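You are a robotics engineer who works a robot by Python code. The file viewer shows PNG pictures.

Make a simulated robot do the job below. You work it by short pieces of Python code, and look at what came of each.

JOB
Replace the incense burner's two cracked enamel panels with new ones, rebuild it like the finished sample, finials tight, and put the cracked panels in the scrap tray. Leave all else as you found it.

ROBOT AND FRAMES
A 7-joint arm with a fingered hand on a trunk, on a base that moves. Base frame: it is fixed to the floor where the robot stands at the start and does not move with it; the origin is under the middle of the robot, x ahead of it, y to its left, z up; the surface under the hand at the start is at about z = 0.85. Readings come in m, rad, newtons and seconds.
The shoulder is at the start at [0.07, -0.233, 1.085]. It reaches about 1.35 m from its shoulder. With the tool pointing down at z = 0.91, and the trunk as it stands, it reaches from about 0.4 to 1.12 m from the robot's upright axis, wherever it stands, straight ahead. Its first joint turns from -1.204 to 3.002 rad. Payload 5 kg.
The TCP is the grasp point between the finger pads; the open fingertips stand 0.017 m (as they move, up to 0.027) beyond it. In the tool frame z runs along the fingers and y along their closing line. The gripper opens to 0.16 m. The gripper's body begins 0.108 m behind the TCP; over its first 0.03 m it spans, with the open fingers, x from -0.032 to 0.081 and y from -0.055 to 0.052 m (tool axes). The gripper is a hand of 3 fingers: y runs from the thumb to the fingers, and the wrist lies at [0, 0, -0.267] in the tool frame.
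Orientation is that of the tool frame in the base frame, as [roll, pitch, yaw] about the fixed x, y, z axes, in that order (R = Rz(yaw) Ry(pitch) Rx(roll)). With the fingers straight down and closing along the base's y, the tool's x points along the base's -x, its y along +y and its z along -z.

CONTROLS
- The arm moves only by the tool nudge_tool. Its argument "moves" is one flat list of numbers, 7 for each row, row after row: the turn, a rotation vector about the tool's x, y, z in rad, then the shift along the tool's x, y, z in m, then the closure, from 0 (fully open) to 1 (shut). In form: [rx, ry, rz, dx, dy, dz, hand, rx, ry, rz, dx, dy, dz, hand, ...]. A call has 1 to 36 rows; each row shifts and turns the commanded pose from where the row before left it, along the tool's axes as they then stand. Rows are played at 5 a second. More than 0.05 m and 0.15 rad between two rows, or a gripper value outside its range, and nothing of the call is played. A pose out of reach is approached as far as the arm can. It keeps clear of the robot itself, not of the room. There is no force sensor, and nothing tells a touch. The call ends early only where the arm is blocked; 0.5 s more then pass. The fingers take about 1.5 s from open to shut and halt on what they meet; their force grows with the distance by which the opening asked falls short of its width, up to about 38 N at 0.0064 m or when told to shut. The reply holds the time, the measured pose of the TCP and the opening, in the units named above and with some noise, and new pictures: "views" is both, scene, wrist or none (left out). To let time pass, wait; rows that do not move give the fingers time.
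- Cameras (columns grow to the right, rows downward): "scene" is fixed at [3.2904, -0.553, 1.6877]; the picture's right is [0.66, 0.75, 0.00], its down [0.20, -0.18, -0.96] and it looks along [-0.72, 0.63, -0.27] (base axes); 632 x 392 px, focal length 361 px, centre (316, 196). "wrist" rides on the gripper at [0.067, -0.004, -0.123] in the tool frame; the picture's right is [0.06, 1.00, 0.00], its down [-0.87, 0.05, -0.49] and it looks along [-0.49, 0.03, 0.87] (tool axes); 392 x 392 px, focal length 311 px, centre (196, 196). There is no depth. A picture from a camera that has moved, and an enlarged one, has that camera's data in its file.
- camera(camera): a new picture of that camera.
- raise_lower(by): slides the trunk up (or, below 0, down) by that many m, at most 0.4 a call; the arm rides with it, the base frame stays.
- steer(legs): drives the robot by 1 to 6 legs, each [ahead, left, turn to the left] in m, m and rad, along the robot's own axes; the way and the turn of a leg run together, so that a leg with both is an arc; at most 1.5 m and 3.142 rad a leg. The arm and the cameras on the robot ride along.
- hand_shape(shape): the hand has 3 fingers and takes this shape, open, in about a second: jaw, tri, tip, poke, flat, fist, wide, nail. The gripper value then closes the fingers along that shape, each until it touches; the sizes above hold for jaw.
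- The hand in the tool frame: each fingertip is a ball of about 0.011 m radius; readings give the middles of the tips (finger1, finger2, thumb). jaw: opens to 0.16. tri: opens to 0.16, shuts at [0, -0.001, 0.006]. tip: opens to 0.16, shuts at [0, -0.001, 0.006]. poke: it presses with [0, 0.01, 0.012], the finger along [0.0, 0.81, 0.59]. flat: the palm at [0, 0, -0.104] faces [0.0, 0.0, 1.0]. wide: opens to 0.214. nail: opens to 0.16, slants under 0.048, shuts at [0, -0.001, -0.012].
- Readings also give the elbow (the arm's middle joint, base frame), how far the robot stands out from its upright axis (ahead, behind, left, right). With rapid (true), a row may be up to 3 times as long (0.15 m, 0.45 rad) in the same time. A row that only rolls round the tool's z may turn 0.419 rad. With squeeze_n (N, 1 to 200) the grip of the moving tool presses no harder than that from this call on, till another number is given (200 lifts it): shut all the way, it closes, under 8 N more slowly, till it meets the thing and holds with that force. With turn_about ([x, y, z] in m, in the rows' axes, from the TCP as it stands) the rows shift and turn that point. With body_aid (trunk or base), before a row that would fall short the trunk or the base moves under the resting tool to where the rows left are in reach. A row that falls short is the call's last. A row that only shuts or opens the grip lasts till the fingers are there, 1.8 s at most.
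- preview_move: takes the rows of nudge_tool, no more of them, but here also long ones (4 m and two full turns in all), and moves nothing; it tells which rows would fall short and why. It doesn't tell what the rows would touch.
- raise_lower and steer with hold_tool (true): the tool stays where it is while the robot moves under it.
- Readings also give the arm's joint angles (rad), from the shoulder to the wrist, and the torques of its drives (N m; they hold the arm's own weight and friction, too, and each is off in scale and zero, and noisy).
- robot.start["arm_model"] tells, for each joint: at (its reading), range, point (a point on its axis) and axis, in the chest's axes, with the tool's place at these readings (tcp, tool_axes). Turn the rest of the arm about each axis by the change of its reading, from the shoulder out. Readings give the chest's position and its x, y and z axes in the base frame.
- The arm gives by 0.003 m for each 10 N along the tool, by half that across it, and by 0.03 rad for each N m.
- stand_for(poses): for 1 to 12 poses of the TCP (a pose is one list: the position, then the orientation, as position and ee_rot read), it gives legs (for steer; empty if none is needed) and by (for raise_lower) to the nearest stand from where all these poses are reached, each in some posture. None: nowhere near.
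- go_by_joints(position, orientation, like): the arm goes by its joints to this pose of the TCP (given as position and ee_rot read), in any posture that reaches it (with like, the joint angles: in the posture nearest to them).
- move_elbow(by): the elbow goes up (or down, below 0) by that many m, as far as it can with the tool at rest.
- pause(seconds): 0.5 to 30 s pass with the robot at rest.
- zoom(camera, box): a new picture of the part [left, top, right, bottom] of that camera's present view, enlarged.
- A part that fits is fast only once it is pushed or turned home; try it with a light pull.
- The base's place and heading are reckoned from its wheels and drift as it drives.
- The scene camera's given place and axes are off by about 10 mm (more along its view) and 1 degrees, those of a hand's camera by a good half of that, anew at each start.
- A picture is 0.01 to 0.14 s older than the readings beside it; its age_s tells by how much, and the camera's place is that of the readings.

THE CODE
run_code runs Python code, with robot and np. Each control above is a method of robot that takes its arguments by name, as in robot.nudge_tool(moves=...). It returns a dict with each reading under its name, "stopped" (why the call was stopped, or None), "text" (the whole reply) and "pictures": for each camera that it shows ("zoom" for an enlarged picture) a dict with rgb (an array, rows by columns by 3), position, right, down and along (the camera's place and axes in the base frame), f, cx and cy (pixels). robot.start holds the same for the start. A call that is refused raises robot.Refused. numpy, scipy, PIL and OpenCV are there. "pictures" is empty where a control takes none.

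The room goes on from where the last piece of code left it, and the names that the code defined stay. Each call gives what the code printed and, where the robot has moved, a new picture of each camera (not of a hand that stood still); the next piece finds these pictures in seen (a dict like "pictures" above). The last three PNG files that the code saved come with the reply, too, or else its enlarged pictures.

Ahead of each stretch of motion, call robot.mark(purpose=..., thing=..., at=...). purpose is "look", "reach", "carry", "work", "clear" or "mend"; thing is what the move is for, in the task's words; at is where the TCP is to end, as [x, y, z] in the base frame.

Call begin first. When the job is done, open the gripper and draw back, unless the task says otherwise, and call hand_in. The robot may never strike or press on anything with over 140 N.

Request:
begin()

```text
The code runs in /workdir/runs/start0.
t: 0.0
position: [0.7045, -0.2366, 1.1273]
ee_rot: [3.139, -0.002, -3.141]
gripper_width: 0.1599
shape: jaw
fingertips: [[0.0155, 0.09, 0.0072], [-0.0147, 0.0903, 0.0074], [0.0, -0.0926, 0.0055]]
joint angles: [2.539, 0.579, -2.166, 1.77, -1.461, 0.754, 0.986]
joint torques: [53.2, -14.84, 13.07, -9.55, -0.15, 0.21, 0.17]
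elbow: [0.3627, -0.5132, 1.4756]
trunk travel left (down, up): [-0.475, 0.465]
robot x, y, heading: [0.0004, 0.0002, 0.003]
stands out: [0.77, 0.28, 0.28, 0.619]
chest position: [0.0048, -0.0035, 1.0854]
chest axes: [[1.0, 0.0, -0.0038], [0.0, 1.0, 0.0037], [0.0038, -0.0037, 1.0]]
at 0 s; pictures: scene, wrist
```

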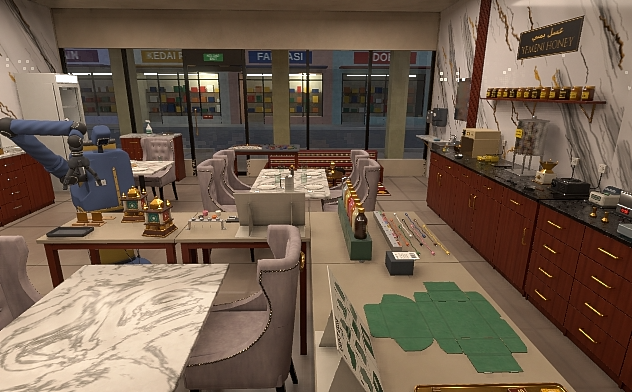

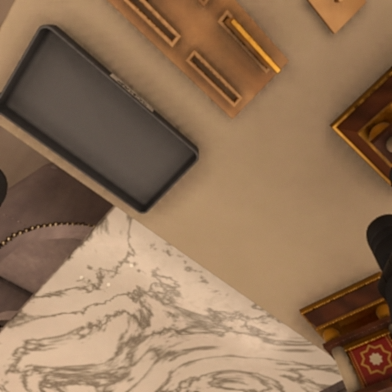

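```python
from PIL import Image
import os
print(os.getcwd())
print(robot.start.keys())
print(robot.start['arm_model'])
def save(p,name,scale=1):
    im=Image.fromarray(p['rgb'])
    if scale!=1: im=im.resize((int(im.width*scale),int(im.height*scale)),Image.LANCZOS)
    im.save(name)
r=robot.zoom(camera='scene',box=[30,150,200,255])
print(r['text']); z=r['pictures']['zoom']; print({k:v for k,v in z.items() if k!='rgb'}, z['rgb'].shape)
save(z,'a.png',2)
r=robot.zoom(camera='scene',box=[110,175,190,245]); save(r['pictures']['zoom'],'b.png',2)
r=robot.zoom(camera='scene',box=[45,185,125,245]); save(r['pictures']['zoom'],'c.png',2)
for k,z in robot.start['pictures'].items(): print(k,{k:v for k,v in z.items() if k!='rgb'})
```

```text
/workdir/runs/start0
dict_keys(['stopped', 'text', 't', 'position', 'ee_rot', 'gripper_width', 'shape', 'fingertips', 'joint angles', 'joint torques', 'elbow', 'trunk travel left (down, up)', 'robot x, y, heading', 'stands out', 'chest position', 'chest axes', 'pictures', 'arm_model'])
{'at': [2.5398, 0.57997, -2.16595, 1.76889, -1.46136, 0.75363, 0.98541], 'range': [[-1.15192, 2.96706], [-0.40143, 2.56563], [-2.56563, 2.56563], [0.03491, 2.51327], [-1.46608, 1.46608], [-2.00713, 2.00713], [-3.00197, 3.00197]], 'point': [[0.0658, -0.1412, 0.0013], [0.0658, -0.2292, 0.0016], [0.1452, -0.3211, 0.1185], [0.3574, -0.5094, 0.3932], [0.6397, -0.1907, 0.385], [0.6939, -0.2268, 0.3169], [0.6943, -0.2272, 0.2619]], 'axis': [[0.0, -1.0, 0.0037], [0.8265, -0.0021, -0.5629], [0.4709, -0.5455, 0.6934], [-0.5115, 0.4716, 0.7183], [0.6031, -0.3985, 0.691], [0.5526, 0.8335, -0.0017], [0.0068, -0.0065, -1.0]], 'slides': [False, False, False, False, False, False, False], 'tcp': [0.6957, -0.2285, 0.0502], 'tool_axes': [[-1.0, 0.0, -0.0068], [0.0, 1.0, -0.0065], [0.0068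, -0.0065, -1.0]]}
3.72 times; it has an f, cx and cy of its own
{'position': array([ 3.2904, -0.553 ,  1.6877]), 'right': array([0.6586, 0.7525, 0.    ]), 'down': array([ 0.2039, -0.1784, -0.9626]), 'along': array([-0.7244,  0.6339, -0.2709]), 'f': 1341.9, 'cx': 1063.2, 'cy': 171.8, 'age_s': 0.055} (392, 632, 3)
scene {'position': array([ 3.2904, -0.553 ,  1.6877]), 'right': array([0.6586, 0.7525, 0.    ]), 'down': array([ 0.2039, -0.1784, -0.9626]), 'along': array([-0.7244,  0.6339, -0.2709]), 'f': 361.0, 'cx': 316.0, 'cy': 196.0, 'age_s': 0.055}
wrist {'position': array([ 0.6378, -0.2416,  1.2504]), 'right': array([-6.280e-02,  9.981e-01,  5.000e-04]), 'down': array([0.8702, 0.0545, 0.4897]), 'along': array([ 0.4887,  0.0312, -0.8719]), 'f': 310.8, 'cx': 196.0, 'cy': 196.0, 'age_s': 0.026}
at 0 s; pictures: a.png, b.png, c.png
```

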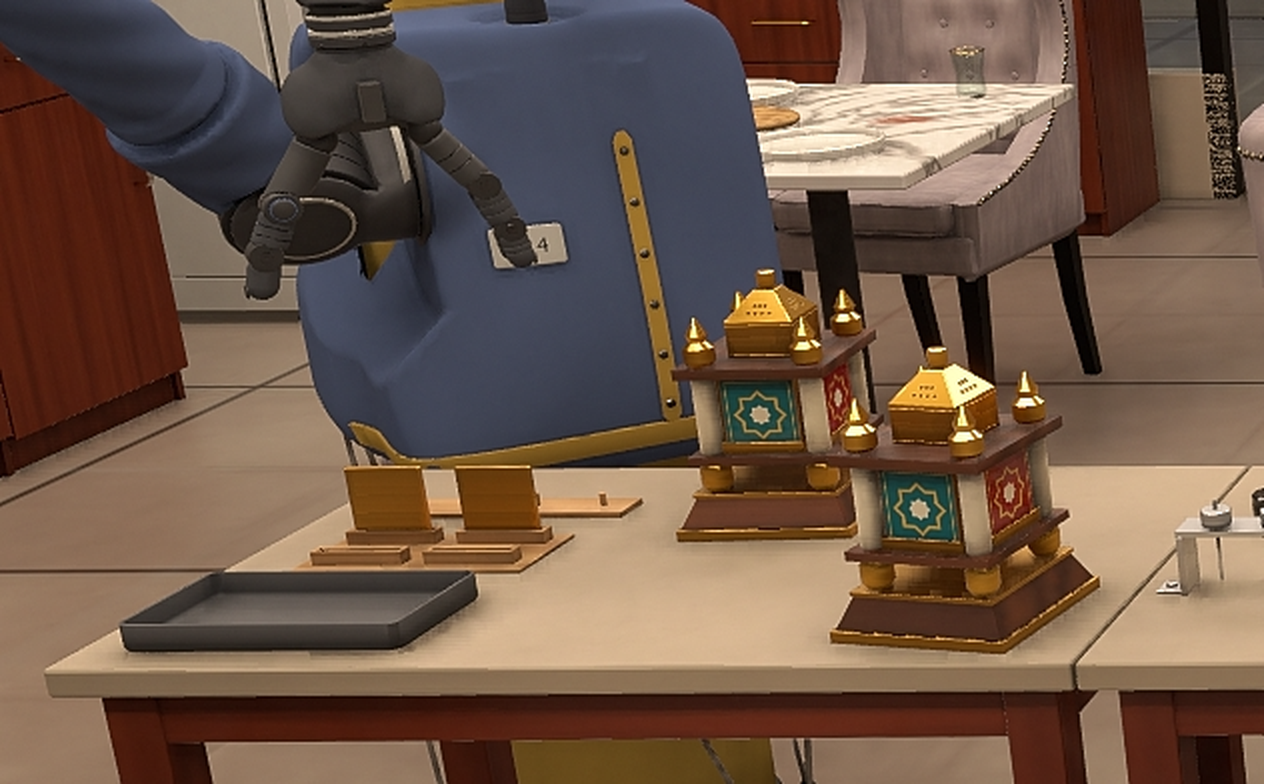

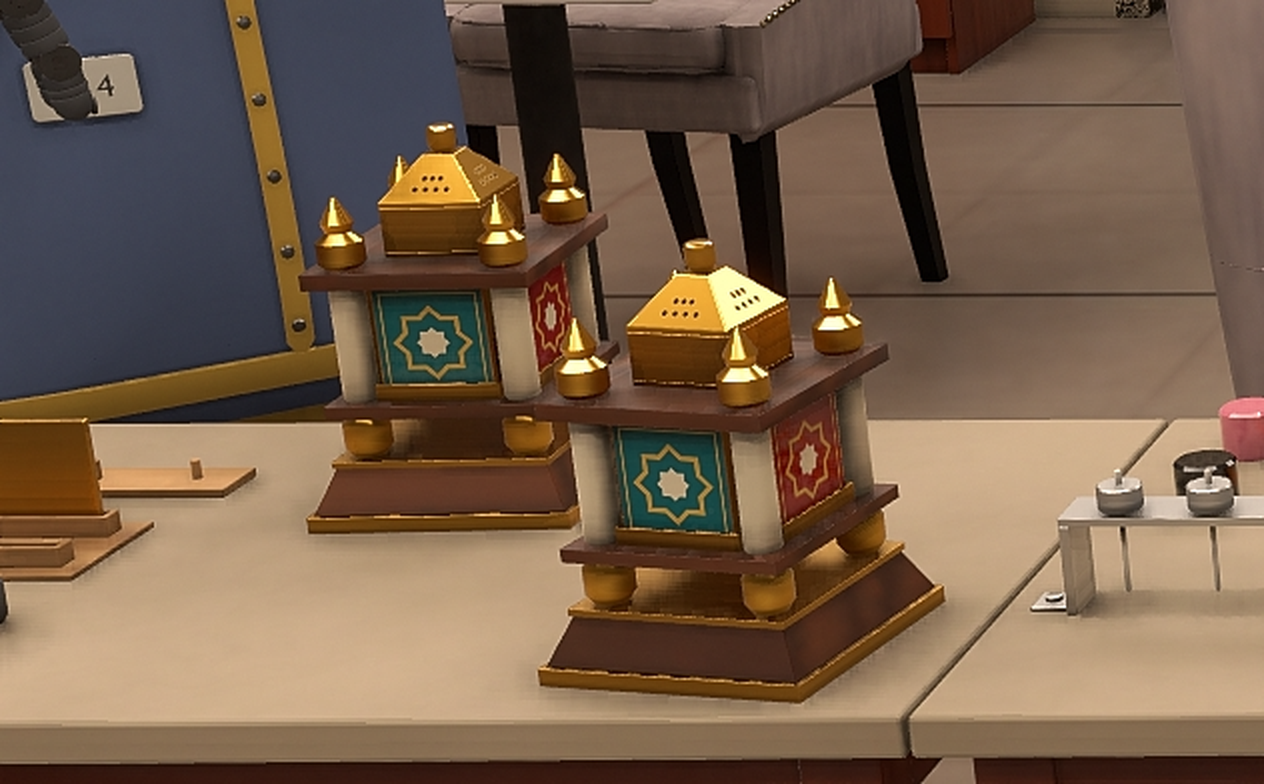

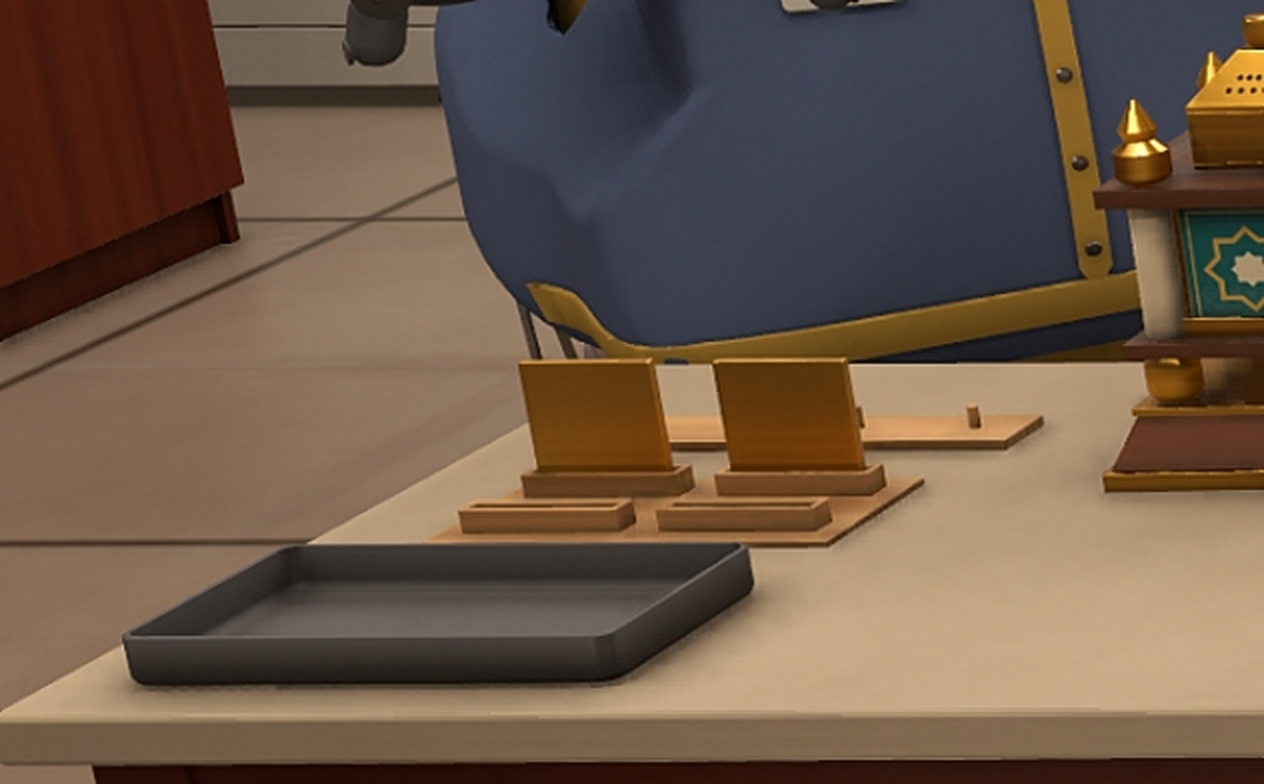

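```python
r=robot.camera(camera='wrist'); w0=r['pictures']['wrist']; save(w0,'a.png',3)
r=robot.zoom(camera='scene',box=[116,180,156,226]); save(r['pictures']['zoom'],'b.png',2.5); print(r['text'], r['pictures']['zoom']['rgb'].shape)
r=robot.zoom(camera='scene',box=[138,192,182,242]); save(r['pictures']['zoom'],'c.png',2.5)
def ray(p,u,v):
    d=p['along']+p['right']*(u-p['cx'])/p['f']+p['down']*(v-p['cy'])/p['f']
    return np.array(p['position']),d/np.linalg.norm(d)
def onz(p,u,v,z):
    o,d=ray(p,u,v); return o+d*(z-o[2])/d[2]
def proj(p,X):
    X=np.atleast_2d(X)-p['position']
    z=X@p['along']
    return np.stack([p['cx']+p['f']*(X@p['right'])/z,p['cy']+p['f']*(X@p['down'])/z],-1)
for n,(u,v) in dict(tray1=(47,24),tray2=(199,152),tray3=(143,212),rack=(232,116),rack2=(287,60),peg=(335,32),burner=(332,125),sample=(300,309),edge1=(114,206),edge2=(330,355)).items():
    print(n,onz(w0,u,v,0.85).round(3))
```

```text
8.52 times; it has an f, cx and cy of its own (392, 632, 3)
tray1 [ 0.651 -0.409  0.85 ]
tray2 [ 0.793 -0.228  0.85 ]
tray3 [ 0.895 -0.306  0.85 ]
rack [ 0.741 -0.188  0.85 ]
rack2 [ 0.671 -0.131  0.85 ]
peg [ 0.638 -0.083  0.85 ]
burner [ 0.745 -0.056  0.85 ]
sample [ 1.09  -0.019  0.85 ]
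edge1 [ 0.887 -0.349  0.85 ]
edge2 [1.222 0.074 0.85 ]
at 0 s; pictures: a.png, b.png, c.png
```

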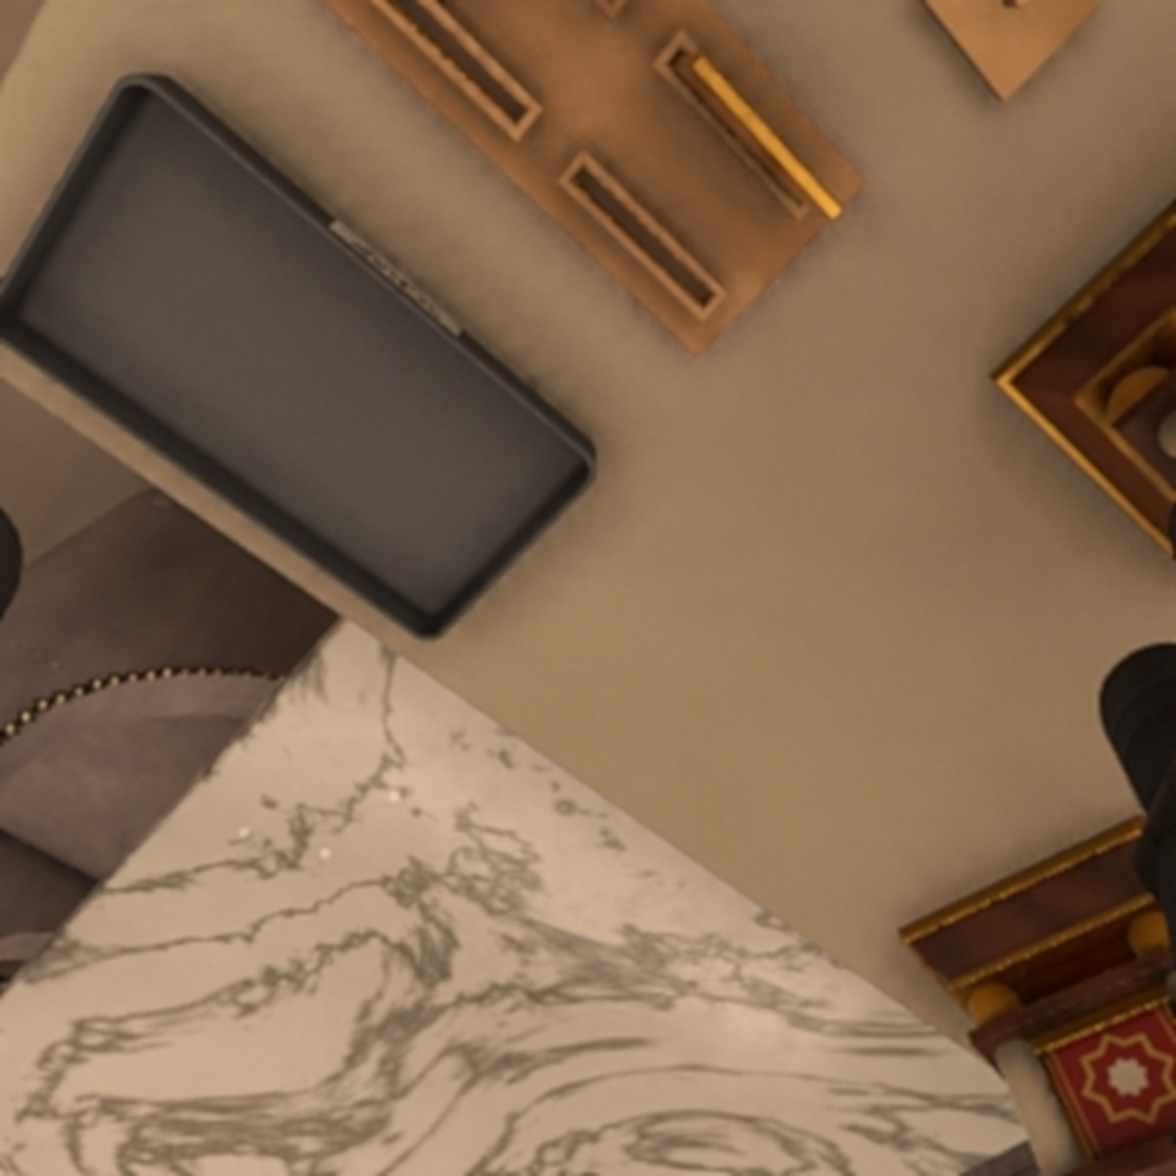

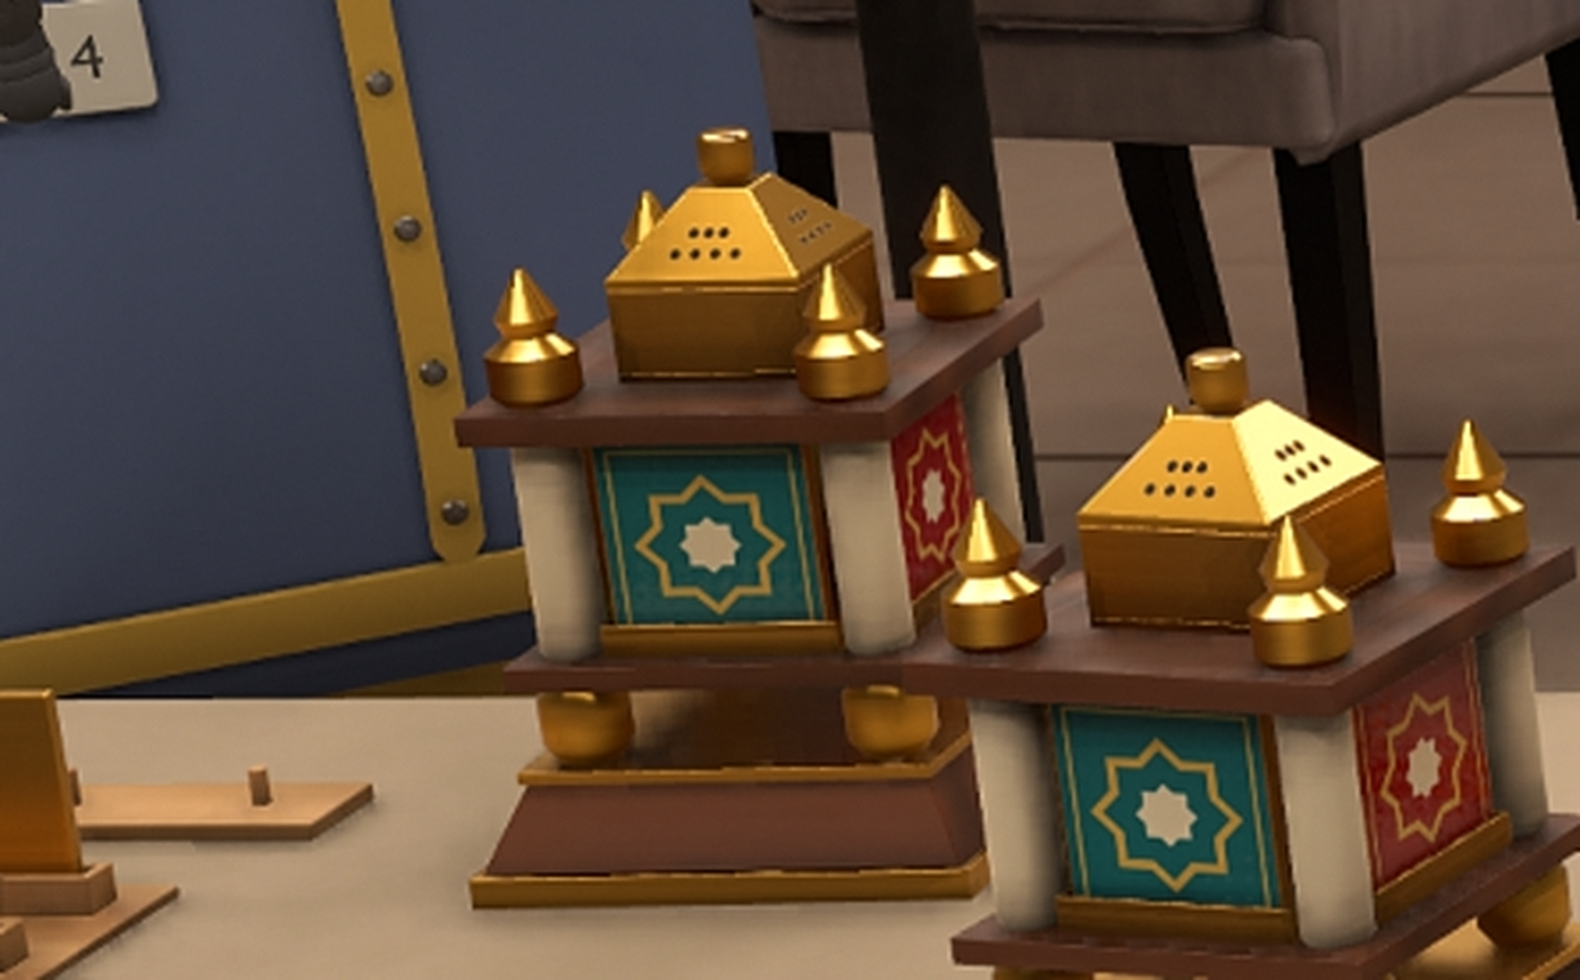

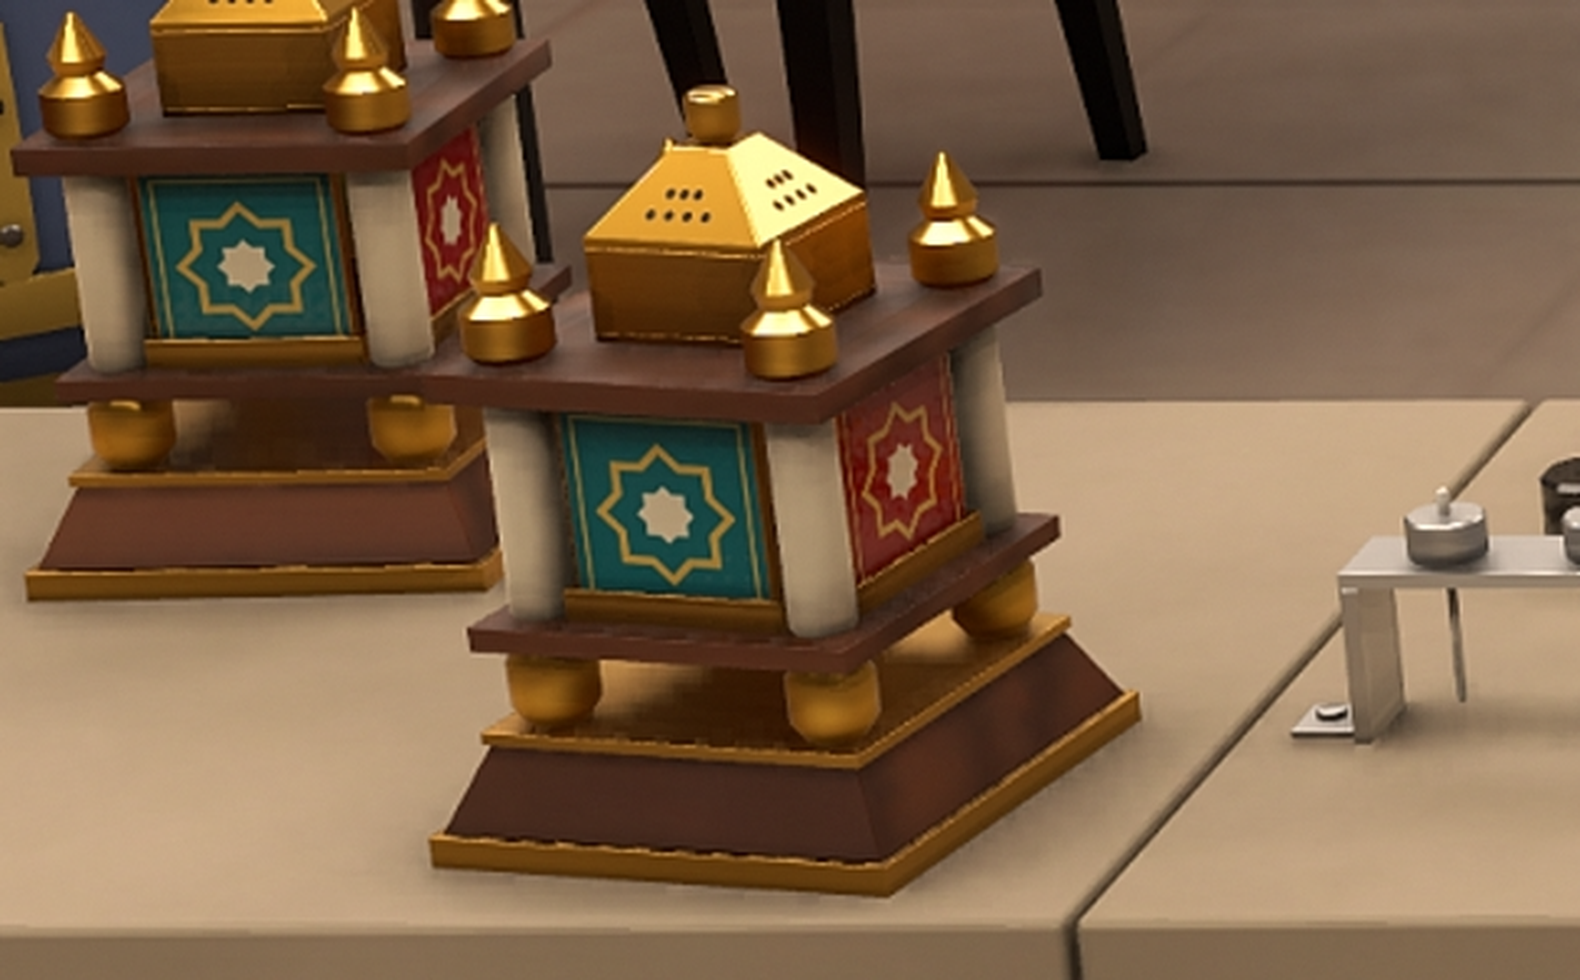

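```python
from scipy.spatial.transform import Rotation as Rot
from PIL import ImageDraw
def grid(p,name,box=None,scale=3,step=20,pts=None):
    im=Image.fromarray(p['rgb'])
    if box is None: box=[0,0,im.width,im.height]
    im=im.crop(box).resize((int((box[2]-box[0])*scale),int((box[3]-box[1])*scale)),Image.LANCZOS)
    d=ImageDraw.Draw(im)
    if step:
      for u in range(int(np.ceil(box[0]/step))*step,box[2],step):
        x=(u-box[0])*scale; d.line([(x,0),(x,8)],fill=(0,255,255)); d.text((x+2,8),str(u),fill=(0,255,255))
      for v in range(int(np.ceil(box[1]/step))*step,box[3],step):
        y=(v-box[1])*scale; d.line([(0,y),(8,y)],fill=(0,255,255)); d.text((10,y-5),str(v),fill=(0,255,255))
    if pts is not None:
        for (u,v) in pts:
            x=(u-box[0])*scale;y=(v-box[1])*scale
            d.line([(x-5,y),(x+5,y)],fill=(0,255,0)); d.line([(x,y-5),(x,y+5)],fill=(0,255,0))
    im.save(name)
sA=robot.zoom(camera='scene',box=[30,150,200,255])['pictures']['zoom']
sB=robot.zoom(camera='scene',box=[116,180,156,226])['pictures']['zoom']
sC=robot.zoom(camera='scene',box=[138,192,182,242])['pictures']['zoom']
sD=robot.zoom(camera='scene',box=[45,185,125,245])['pictures']['zoom']
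st=robot.start
R0=Rot.from_euler('xyz',st['ee_rot']).as_matrix()
tips=np.array(st['position'])+np.array(st['fingertips'])@R0.T
print(tips, proj(sA,tips)*2)
# table points, scene picture A (x2)
for n,(u,v) in dict(tabcorner=(47,670),tabedge=(1076,661),tabfar=(1246,467),tabfar2=(395,467),work_bl=(677,541),samp_bl=(830,643),samp_br=(1007,653),samp_r=(1100,587),peg=(641,503),peg2=(622,517),rack=(574,537),rack2=(525,573)).items():
    print(n,onz(sA,u/2,v/2,0.85).round(3))
```

```text
[[ 0.68893275 -0.14659085  1.12036438]
 [ 0.71913211 -0.14627243  1.12010476]
 [ 0.70454339 -0.32918542  1.12155995]] [[481.03455093 277.17147625]
 [489.15827866 284.03495877]
 [227.04854059 316.10121954]]
tabcorner [ 0.678 -0.49   0.85 ]
tabedge [1.204 0.14  0.85 ]
tabfar [0.816 0.454 0.85 ]
tabfar2 [ 0.261 -0.18   0.85 ]
work_bl [ 0.679 -0.027  0.85 ]
samp_bl [1.032 0.002 0.85 ]
samp_br [1.15  0.104 0.85 ]
samp_r [1.05  0.219 0.85 ]
peg [ 0.541 -0.025  0.85 ]
peg2 [ 0.573 -0.049  0.85 ]
rack [ 0.605 -0.096  0.85 ]
rack2 [ 0.681 -0.151  0.85 ]
at 0 s; pictures: 009_zoom.png, 010_zoom.png, 011_zoom.png
```

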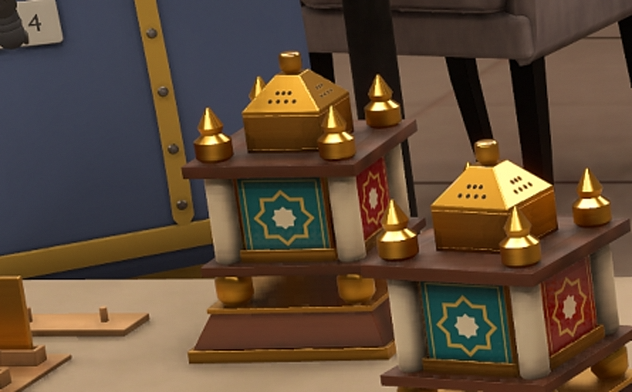

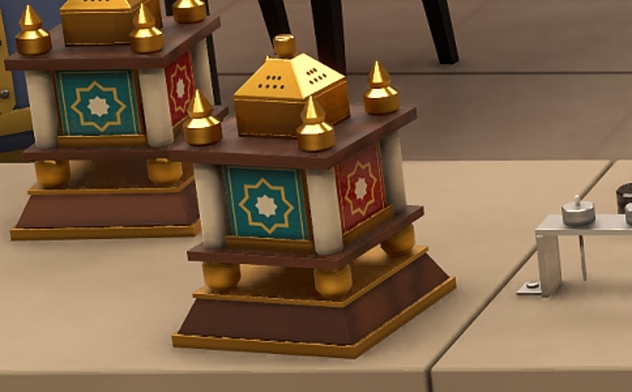

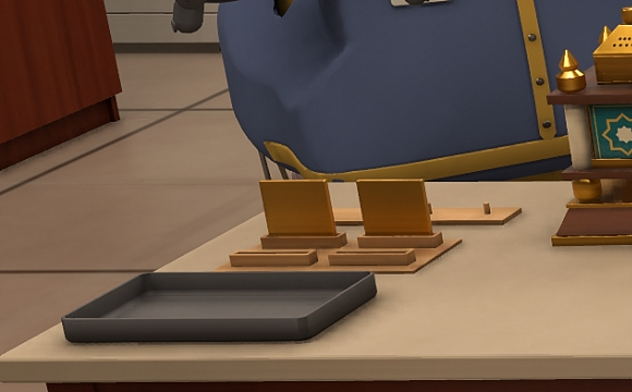

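```python
from scipy.optimize import least_squares
def corr(p,rv,dt=np.zeros(3)):
    q=dict(p); Rm=Rot.from_rotvec(rv).as_matrix()
    for k in('right','down','along'): q[k]=Rm@p[k]
    q['position']=p['position']+dt; return q
obsA=[((677/2,541/2),(1000/3-1,378/3)),((641/2,503/2),None),((622/2,517/2),(1004/3,100/3)),((574/2,537/2),(863/3,184/3)),((525/2,573/2),(697/3,354/3)),((830/2,643/2),(900/3,932/3))]
def res(x):
    q=corr(sA,x[:3]); r=[]
    r+=list(proj(q,tips[2])[0]-np.array([261,285])/2)
    r+=list(proj(q,(tips[0]+tips[1])/2)[0]-np.array([517,250])/2)
    for s,w in obsA:
        if w is None: continue
        X=onz(w0,*w,x[3]); r+=list(proj(q,X)[0]-np.array(s))
    r.append((x[3]-0.85)*100)
    return np.array(r)
o=least_squares(res,[0,0,0,0.85]); print(o.x,o.fun.round(1))
rvS=o.x[:3]
cA,cB,cC,cD=[corr(p,rvS) for p in (sA,sB,sC,sD)]
zt=o.x[3]
for n,(u,v) in dict(tabcorner=(47,670),tabedge=(1076,661),tabfar=(1246,467),tabfar2=(395,467),work_bl=(677,541),samp_bl=(830,643),samp_br=(1007,653),samp_r=(1100,587),peg=(641,503),peg2=(622,517),rack=(574,537),rack2=(525,573)).items():
    print(n,onz(cA,u/2,v/2,zt).round(3))
grid(sB,'a.png',[150,30,450,380],4)
grid(sC,'b.png',[150,20,480,380],4)
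```

```text
[ 0.01919988 -0.00954881  0.01473315  0.85638134] [ 0.8  0.5  0.8  3.4  2.2 -0.7 -0.9 -1.1 -1.8 -1.3 -5.2 -1.7  4.5  1.
  0.6]
tabcorner [ 0.777 -0.514  0.856]
tabedge [1.235 0.115 0.856]
tabfar [0.841 0.421 0.856]
tabfar2 [ 0.363 -0.22   0.856]
work_bl [ 0.745 -0.062  0.856]
samp_bl [ 1.079 -0.026  0.856]
samp_br [1.185 0.078 0.856]
samp_r [1.082 0.19  0.856]
peg [ 0.615 -0.063  0.856]
peg2 [ 0.647 -0.085  0.856]
rack [ 0.68  -0.131  0.856]
rack2 [ 0.756 -0.183  0.856]
at 0 s; pictures: a.png, b.png
```

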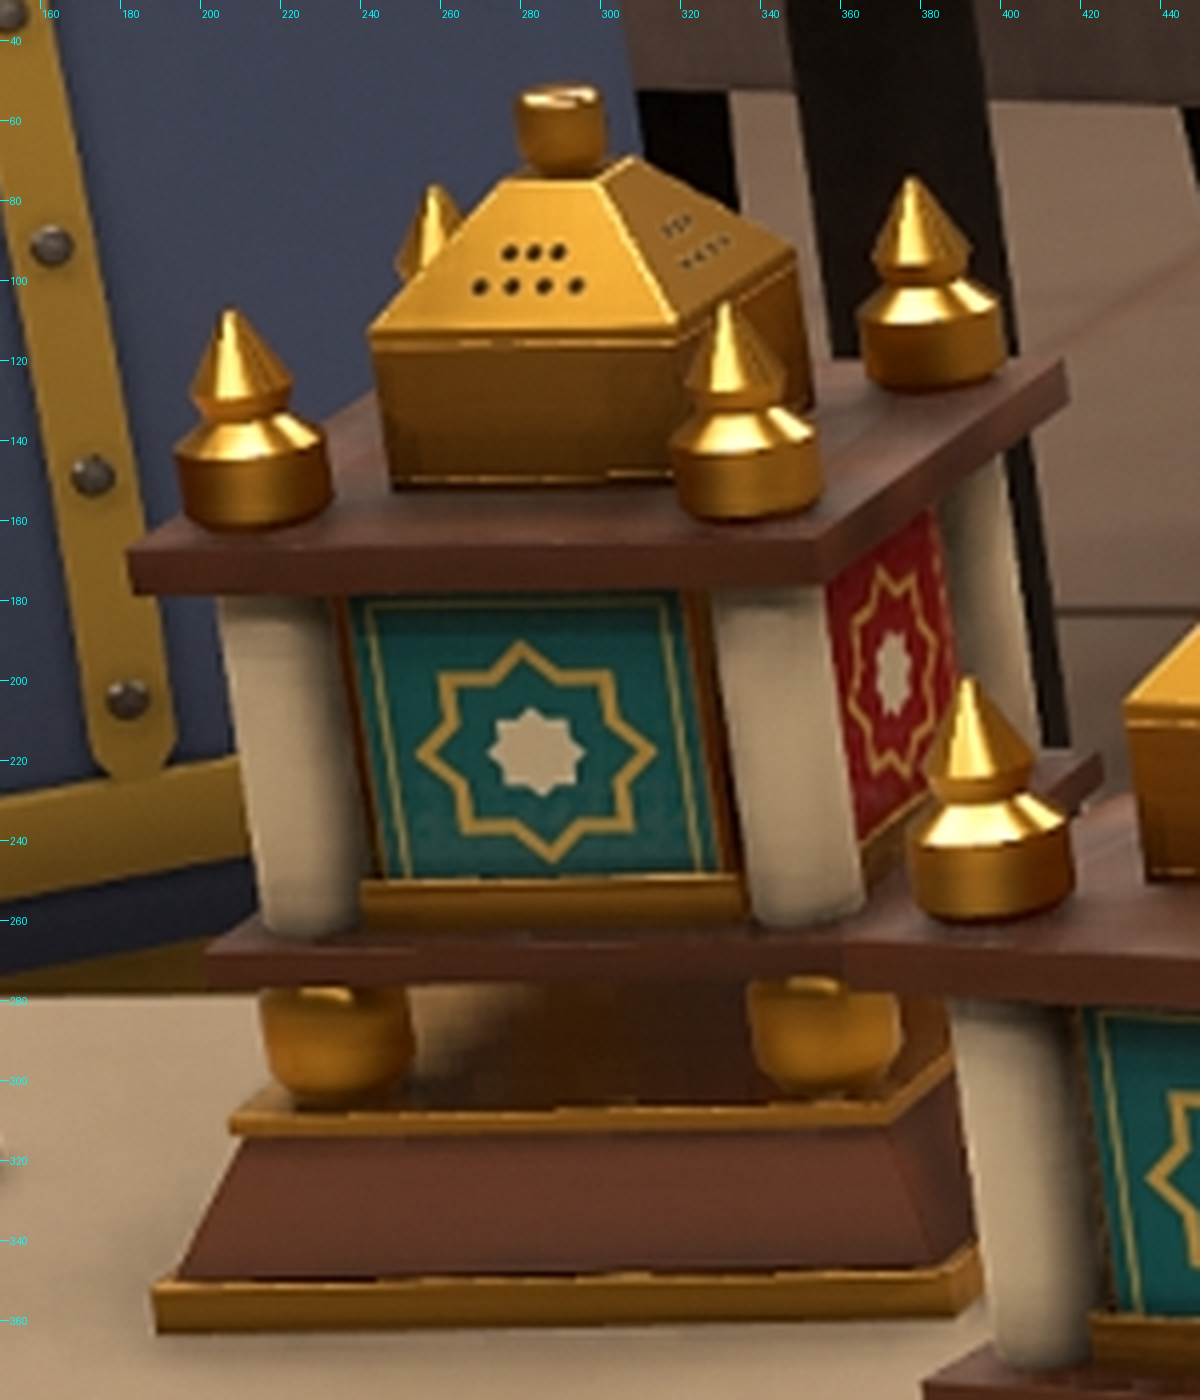

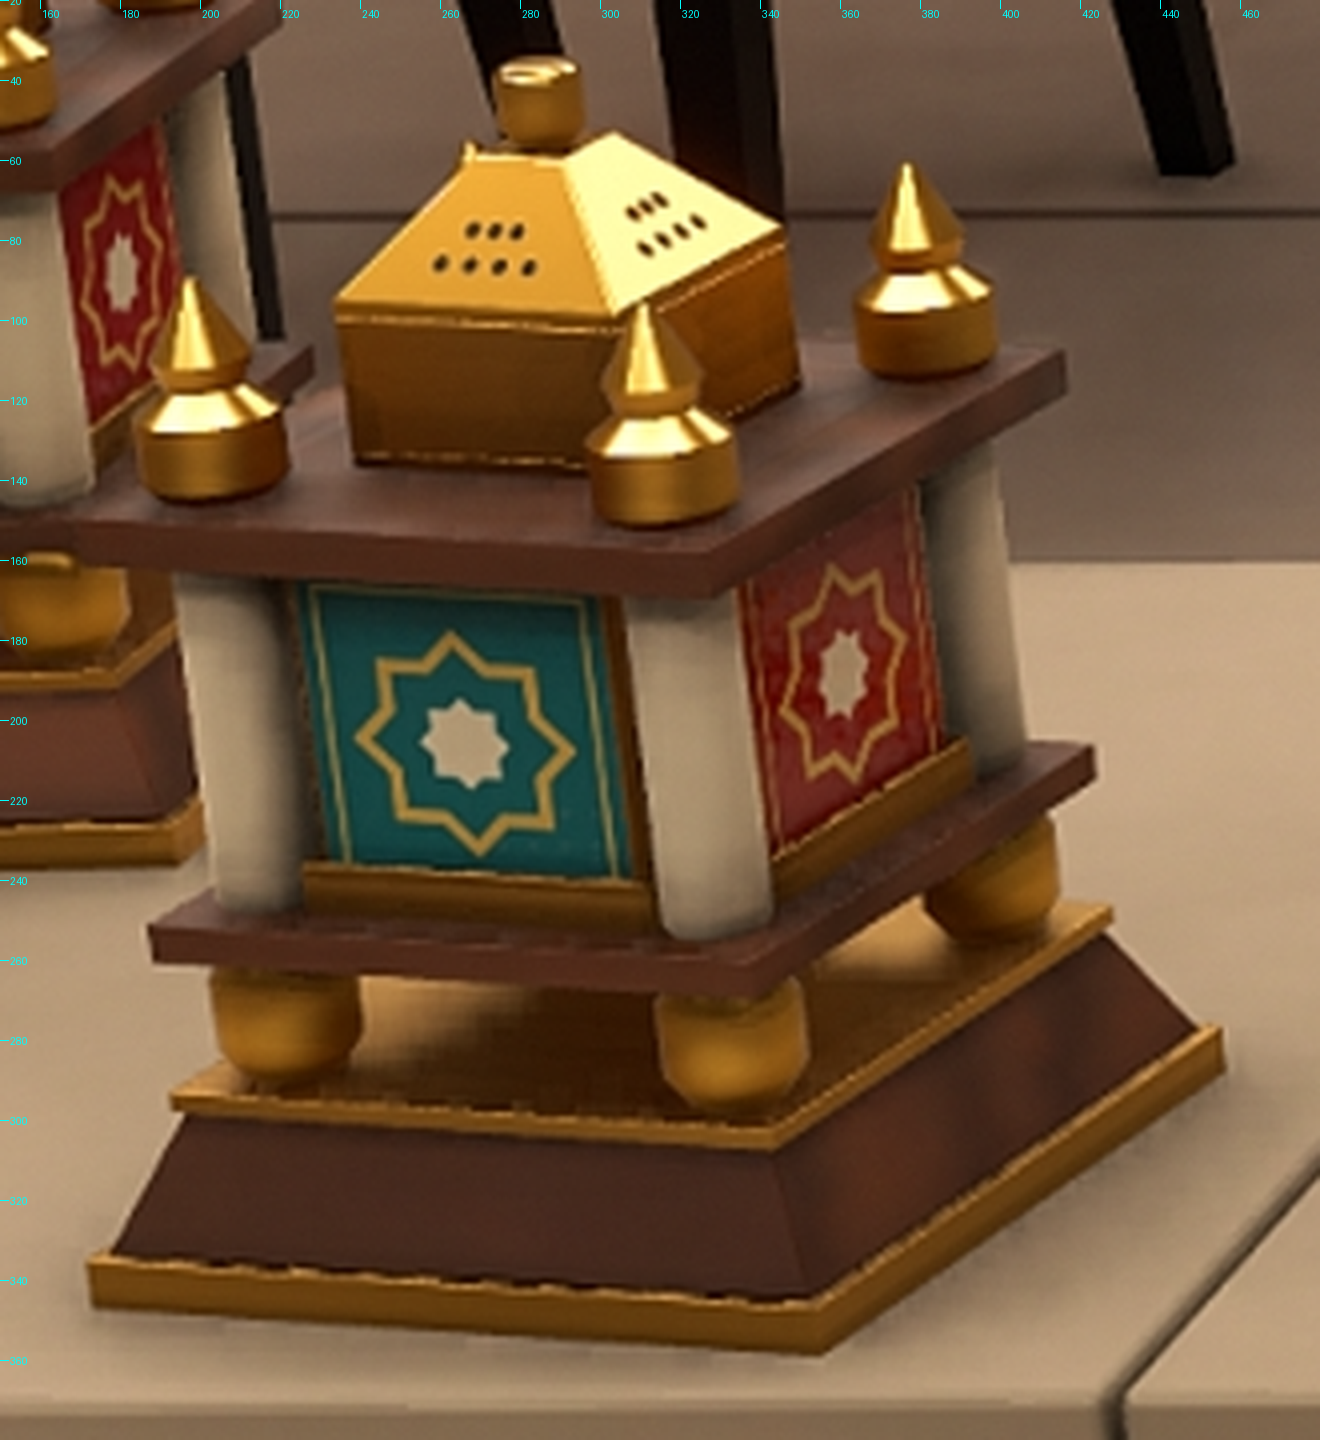

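```python
def B(u,v): return np.array([150+u/4,30+v/4])
def C(u,v): return np.array([150+u/4,20+v/4])
# local: a = to the picture's right, b = away from the scene camera
FL,FR,BR,BL=(-1,-1),(1,-1),(1,1),(-1,1)
obsW=[('base',FL,B(157,1333)),('base',FR,B(955,1315)),('top',FL,B(128,552)),('top',FR,B(817,539)),('top',BR,B(1060,359)),('topb',FL,B(133,594)),('topb',FR,B(822,584)),('topb',BR,B(1069,402)),
('tip',FL,B(229,309)),('tip',FR,B(725,301)),('tip',BR,B(911,176)),('tip',BL,B(434,184)),('knob',(0,0),B(558,92)),('lid',FL,B(369,331)),('lid',FR,B(677,326)),('lid',BR,B(795,254)),('floor',FL,B(205,951)),('floor',BR,B(1098,757))]
obsS=[('base',FL,C(93,1305)),('base',FR,C(825,1354)),('base',BR,C(1226,1067)),('top',FR,C(708,553)),('top',BR,C(1063,351)),('tip',FL,C(189,277)),('tip',FR,C(641,302)),('tip',BR,C(907,163)),('tip',BL,C(470,143)),('knob',(0,0),C(538,67)),('lid',FL,C(333,303)),('lid',FR,C(613,316)),('lid',BR,C(783,231)),('floor',FL,C(148,928)),('floor',FR,C(752,960)),('floor',BR,C(1093,745))]
names=['base','top','topb','tip','knob','lid','floor']
def loc(c,a,b,z): 
    return np.array([c[0]+a*np.cos(c[2])-b*np.sin(c[2]),c[1]+a*np.sin(c[2])+b*np.cos(c[2]),z])
def res(x):
    r=[]
    d={n:(x[6+2*i],x[7+2*i]) for i,n in enumerate(names)}
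    for c,ob,cam in((x[:3],obsW,cB),(x[3:6],obsS,cC)):
        for n,s,uv in ob:
            h,z=d[n]; r+=list(proj(cam,loc(c,s[0]*h,s[1]*h,z))[0]-uv)
    r.append((d['base'][1]-zt)*1e4); r.append(d['knob'][0]); r.append((d['top'][0]-d['topb'][0])*1e4)
    return np.array(r)
o=least_squares(res,[0.75,0.05,0.8,1.08,0.08,0.8, .075,zt,.065,1.0,.065,.99,.05,1.05,0,1.07,.03,1.03,.06,.92])
print(o.x[:6].round(4),np.degrees(o.x[[2,5]]));print({n:o.x[6+2*i:8+2*i].round(4) for i,n in enumerate(names)});print(o.fun.round(1))
cW=o.x[:3].copy(); cS=o.x[3:6].copy()
```

```text
[0.727  0.0404 0.9573 1.0778 0.0796 0.7358] [54.85084479 42.15568891]
{'base': array([0.075 , 0.8564]), 'top': array([0.0641, 1.0124]), 'topb': array([0.0641, 1.0034]), 'tip': array([0.0463, 1.0553]), 'knob': array([0.    , 1.0857]), 'lid': array([0.029 , 1.0456]), 'floor': array([0.0622, 0.9296])}
[-3.5 -0.5 -2.2  1.9 -0.4 -2.3  1.4  0.1  0.1  1.5 -0.2 -1.5  1.4  0.1
 -1.   1.5  1.7 -1.6  3.   0.   0.7  1.6 -0.7 -0.1  1.5 -0.3  1.  -0.9
  1.7  0.1  0.3 -0.7 -2.7  0.  -2.3  0.5 -3.6 -1.6 -2.9 -0.5 -5.1  2.7
  1.6 -0.5 -0.   1.   1.9 -1.2  3.6 -0.4  1.3  1.   0.1 -0.5  1.9 -0.1
  1.6 -0.6  2.8  0.5  0.9  0.7 -2.1 -1.8 -0.3  0.6 -2.3  1.9  0.   0.
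 -0.1]
at 0 s; pictures: none, as the robot has not moved
```

```python
r=robot.preview_move(moves=[0,0,1.0,0.1,0,0,0]); print(r)
r=robot.preview_move(moves=[0,0,0,0.17,0.22,-0.02,0]); print(r['text'])
r=robot.preview_move(moves=[0,0,1.5,-1.0,0,0,0]); print(r['text'])
import inspect
print([m for m in dir(robot) if not m.startswith('_')])
```

```text
{'stopped': None, 'text': 'every row is in reach\nfingertips at the last pose, as now bent (base frame): [[0.671, -0.175, 1.121], [0.687, -0.2, 1.121], [0.526, -0.286, 1.123]]', 'every row is in reach': '', 'fingertips at the last pose, as now bent (base frame)': [[0.671, -0.175, 1.121], [0.687, -0.2, 1.121], [0.526, -0.286, 1.123]], 'pictures': {}}
every row is in reach
fingertips at the last pose, as now bent (base frame): [[0.518, 0.074, 1.141], [0.548, 0.074, 1.141], [0.533, -0.108, 1.143]]
would fall short: row 1 (row 1: joint 3, 5 at its end (1 is at the shoulder); short by 0.741 m and 1.117 rad; no clear posture reaches the last pose from here; with body_aid the robot looks for a place from which the rows are in reach)
fingertips at the last pose, as now bent (base frame): [[1.792, -0.214, 1.122], [1.794, -0.244, 1.122], [1.611, -0.242, 1.124]]
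['Refused', 'start']
at 0 s; pictures: scene, wrist
```

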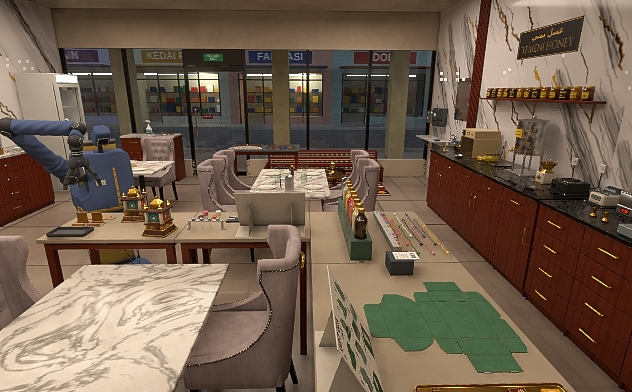

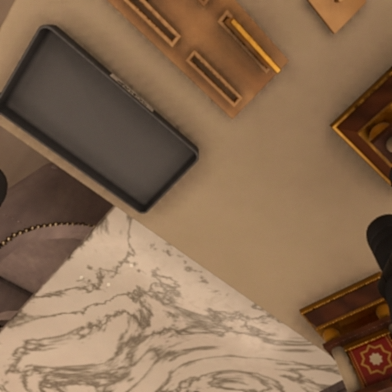

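```python
from scipy.spatial.transform import Slerp
RD=np.diag([-1.,1.,-1.])
def Rz(a): return Rot.from_euler('z',a).as_matrix()
def Rdown(psi_deg,tilt_deg=0): return Rz(np.radians(psi_deg))@RD@Rot.from_euler('y',np.radians(tilt_deg)).as_matrix()
class S: pass
S.p=np.array(st['position']); S.R=R0.copy(); S.g=0.0; S.last=st
shots=[]
def meas(r): return np.array(r['position']),Rot.from_euler('xyz',r['ee_rot']).as_matrix()
def psi_of(R): return np.degrees(np.arctan2(-R[1,0],-R[0,0]))
def rows_from(poses,p=None,R=None):
    p=S.p.copy() if p is None else p; R=S.R.copy() if R is None else R; out=[]
    for (q,Q,g) in poses:
        out+=list(Rot.from_matrix(R.T@Q).as_rotvec())+list(R.T@(q-p))+[float(g)]
        p,R=q,Q
    return [float(v) for v in out]
def plan(wps,p=None,R=None,g=None,blend=0.02,ease=True):
    """wps: dict(p,R,g,v,w). polyline with rounded corners, sampled in rows"""
    p=S.p.copy() if p is None else np.array(p); R=S.R.copy() if R is None else R; g=S.g if g is None else g
    P=[p];Rs=[R];G=[g];T=[0.]
    for w in wps:
        q=np.array(w.get('p',P[-1]),float);Q=w.get('R',Rs[-1]);h=w.get('g',G[-1])
        ang=np.linalg.norm(Rot.from_matrix(Rs[-1].T@Q).as_rotvec())
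        n=max(np.linalg.norm(q-P[-1])/w.get('v',0.035),ang/w.get('w',0.13),w.get('n',0.3))
        P.append(q);Rs.append(Q);G.append(h);T.append(T[-1]+n)
    P=np.array(P);T=np.array(T);sl=Slerp(T,Rot.from_matrix(np.array(Rs)))
    def pos(t):
        x=np.array([np.interp(t,T,P[:,k]) for k in range(3)])
        for i in range(1,len(P)-1):
            l0=np.linalg.norm(P[i]-P[i-1]);l1=np.linalg.norm(P[i+1]-P[i])
            b=wps[i-1].get('b',blend)
            if l0<1e-6 or l1<1e-6 or b<=0: continue
            f0=min(b/l0,0.5);f1=min(b/l1,0.5)
            t0=T[i]-f0*(T[i]-T[i-1]);t1=T[i]+f1*(T[i+1]-T[i])
            if t0<t<t1:
                s=0.5*(t-t0)/(T[i]-t0) if t<T[i] else 0.5+0.5*(t-T[i])/(t1-T[i])
                A=P[i]+f0*(P[i-1]-P[i]);Bq=P[i]+f1*(P[i+1]-P[i])
                x=(1-s)**2*A+2*s*(1-s)*P[i]+s*s*Bq
        return x
    N=int(np.ceil(T[-1]-1e-6))
    if ease and N>=3:
        inc=np.ones(N+1); inc[0]=0.5; inc[-1]=0.5
    else: inc=np.ones(max(N,1))
    ts=np.cumsum(inc)/inc.sum()*T[-1]; ts[-1]=T[-1]
    return [(pos(t),sl(min(t,T[-1])).as_matrix(),float(np.interp(t,T,G))) for t in ts]
def report(r):
    p,R=meas(r)
    print('t',r['t'],'stopped',r['stopped'],'pos',p.round(4),'err mm',((p-S.p)*1000).round(1),'roterr',np.degrees(Rot.from_matrix(R@S.R.T).as_rotvec()).round(2),'psi',round(psi_of(R),1),'w',r['gripper_width'],'q',r['joint angles'])
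def play(poses,views='none',quiet=False,**kw):
    for i in range(0,len(poses),36):
        ch=poses[i:i+36]
        r=robot.nudge_tool(moves=rows_from(ch),views=views,**kw)
        S.p,S.R,S.g=ch[-1][0].copy(),ch[-1][1].copy(),ch[-1][2]; S.last=r
        if r['stopped']:
            print(r['text']); report(r); raise RuntimeError('stopped')
    if not quiet: report(r)
    return r
def go(*wps,**kw):
    pk={k:kw.pop(k) for k in('blend','ease') if k in kw}
    return play(plan(list(wps),**pk),**kw)
def prev(*wps):
    ps=plan(list(wps)); return robot.preview_move(moves=rows_from(ps[:36]))['text']
def shot(name=None,scale=3,box=None):
    r=robot.camera(camera='wrist') if box is None else robot.zoom(camera='wrist',box=box)
    p=dict(r['pictures']['wrist' if box is None else 'zoom'])
    p['tp'],p['tR']=meas(S.last); p['tips']=np.array(S.last['fingertips']); p['cp']=S.p.copy(); p['cR']=S.R.copy()
    shots.append(p)
    if name: grid(p,name,scale=scale)
    print('shot',len(shots)-1)
    return p
w0['tp'],w0['tR']=meas(st); w0['tips']=np.array(st['fingertips']); shots.append(w0)
tgt=dict(p=[0.565,-0.03,1.135],R=Rdown(-5))
print(prev(tgt))
robot.mark(purpose='look',thing='incense burner and new panels',at=tgt['p'])
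r=go(tgt); print(r['text'])
s1=shot('a.png')
```

```text
every row is in reach
fingertips at the last pose, as now bent (base frame): [[0.557, 0.062, 1.128], [0.587, 0.059, 1.128], [0.556, -0.121, 1.13]]
t 2.9 stopped None pos [ 0.5631 -0.0285  1.1354] err mm [-1.9  1.5  0.4] roterr [-0.17 -0.27  0.1 ] psi -4.9 w 0.16 q [2.588, 0.412, -1.93, 2.014, -1.244, 0.859, 1.658]
t: 2.9
position: [0.5631, -0.0285, 1.1354]
ee_rot: [-3.139, 0.005, 3.056]
gripper_width: 0.16
shape: jaw
fingertips: [[0.0149, 0.0898, 0.0061], [-0.0151, 0.0905, 0.0066], [0.0, -0.0926, 0.0055]]
joint angles: [2.588, 0.412, -1.93, 2.014, -1.244, 0.859, 1.658]
joint torques: [45.83, -3.66, 11.01, -10.78, -0.19, 0.21, 0.2]
elbow: [0.3607, -0.4245, 1.5285]
joints allow a turn about the tool's z of: [1.396, -4.887]
trunk travel left (down, up): [-0.475, 0.465]
robot x, y, heading: [0.0004, 0.0002, 0.003]
stands out: [0.616, 0.28, 0.28, 0.516]
chest position: [0.0033, -0.0035, 1.0852]
chest axes: [[1.0, 0.0001, -0.0033], [-0.0001, 1.0, 0.0027], [0.0033, -0.0027, 1.0]]
shot 1
at 3 s; pictures: scene, wrist, a.png
```

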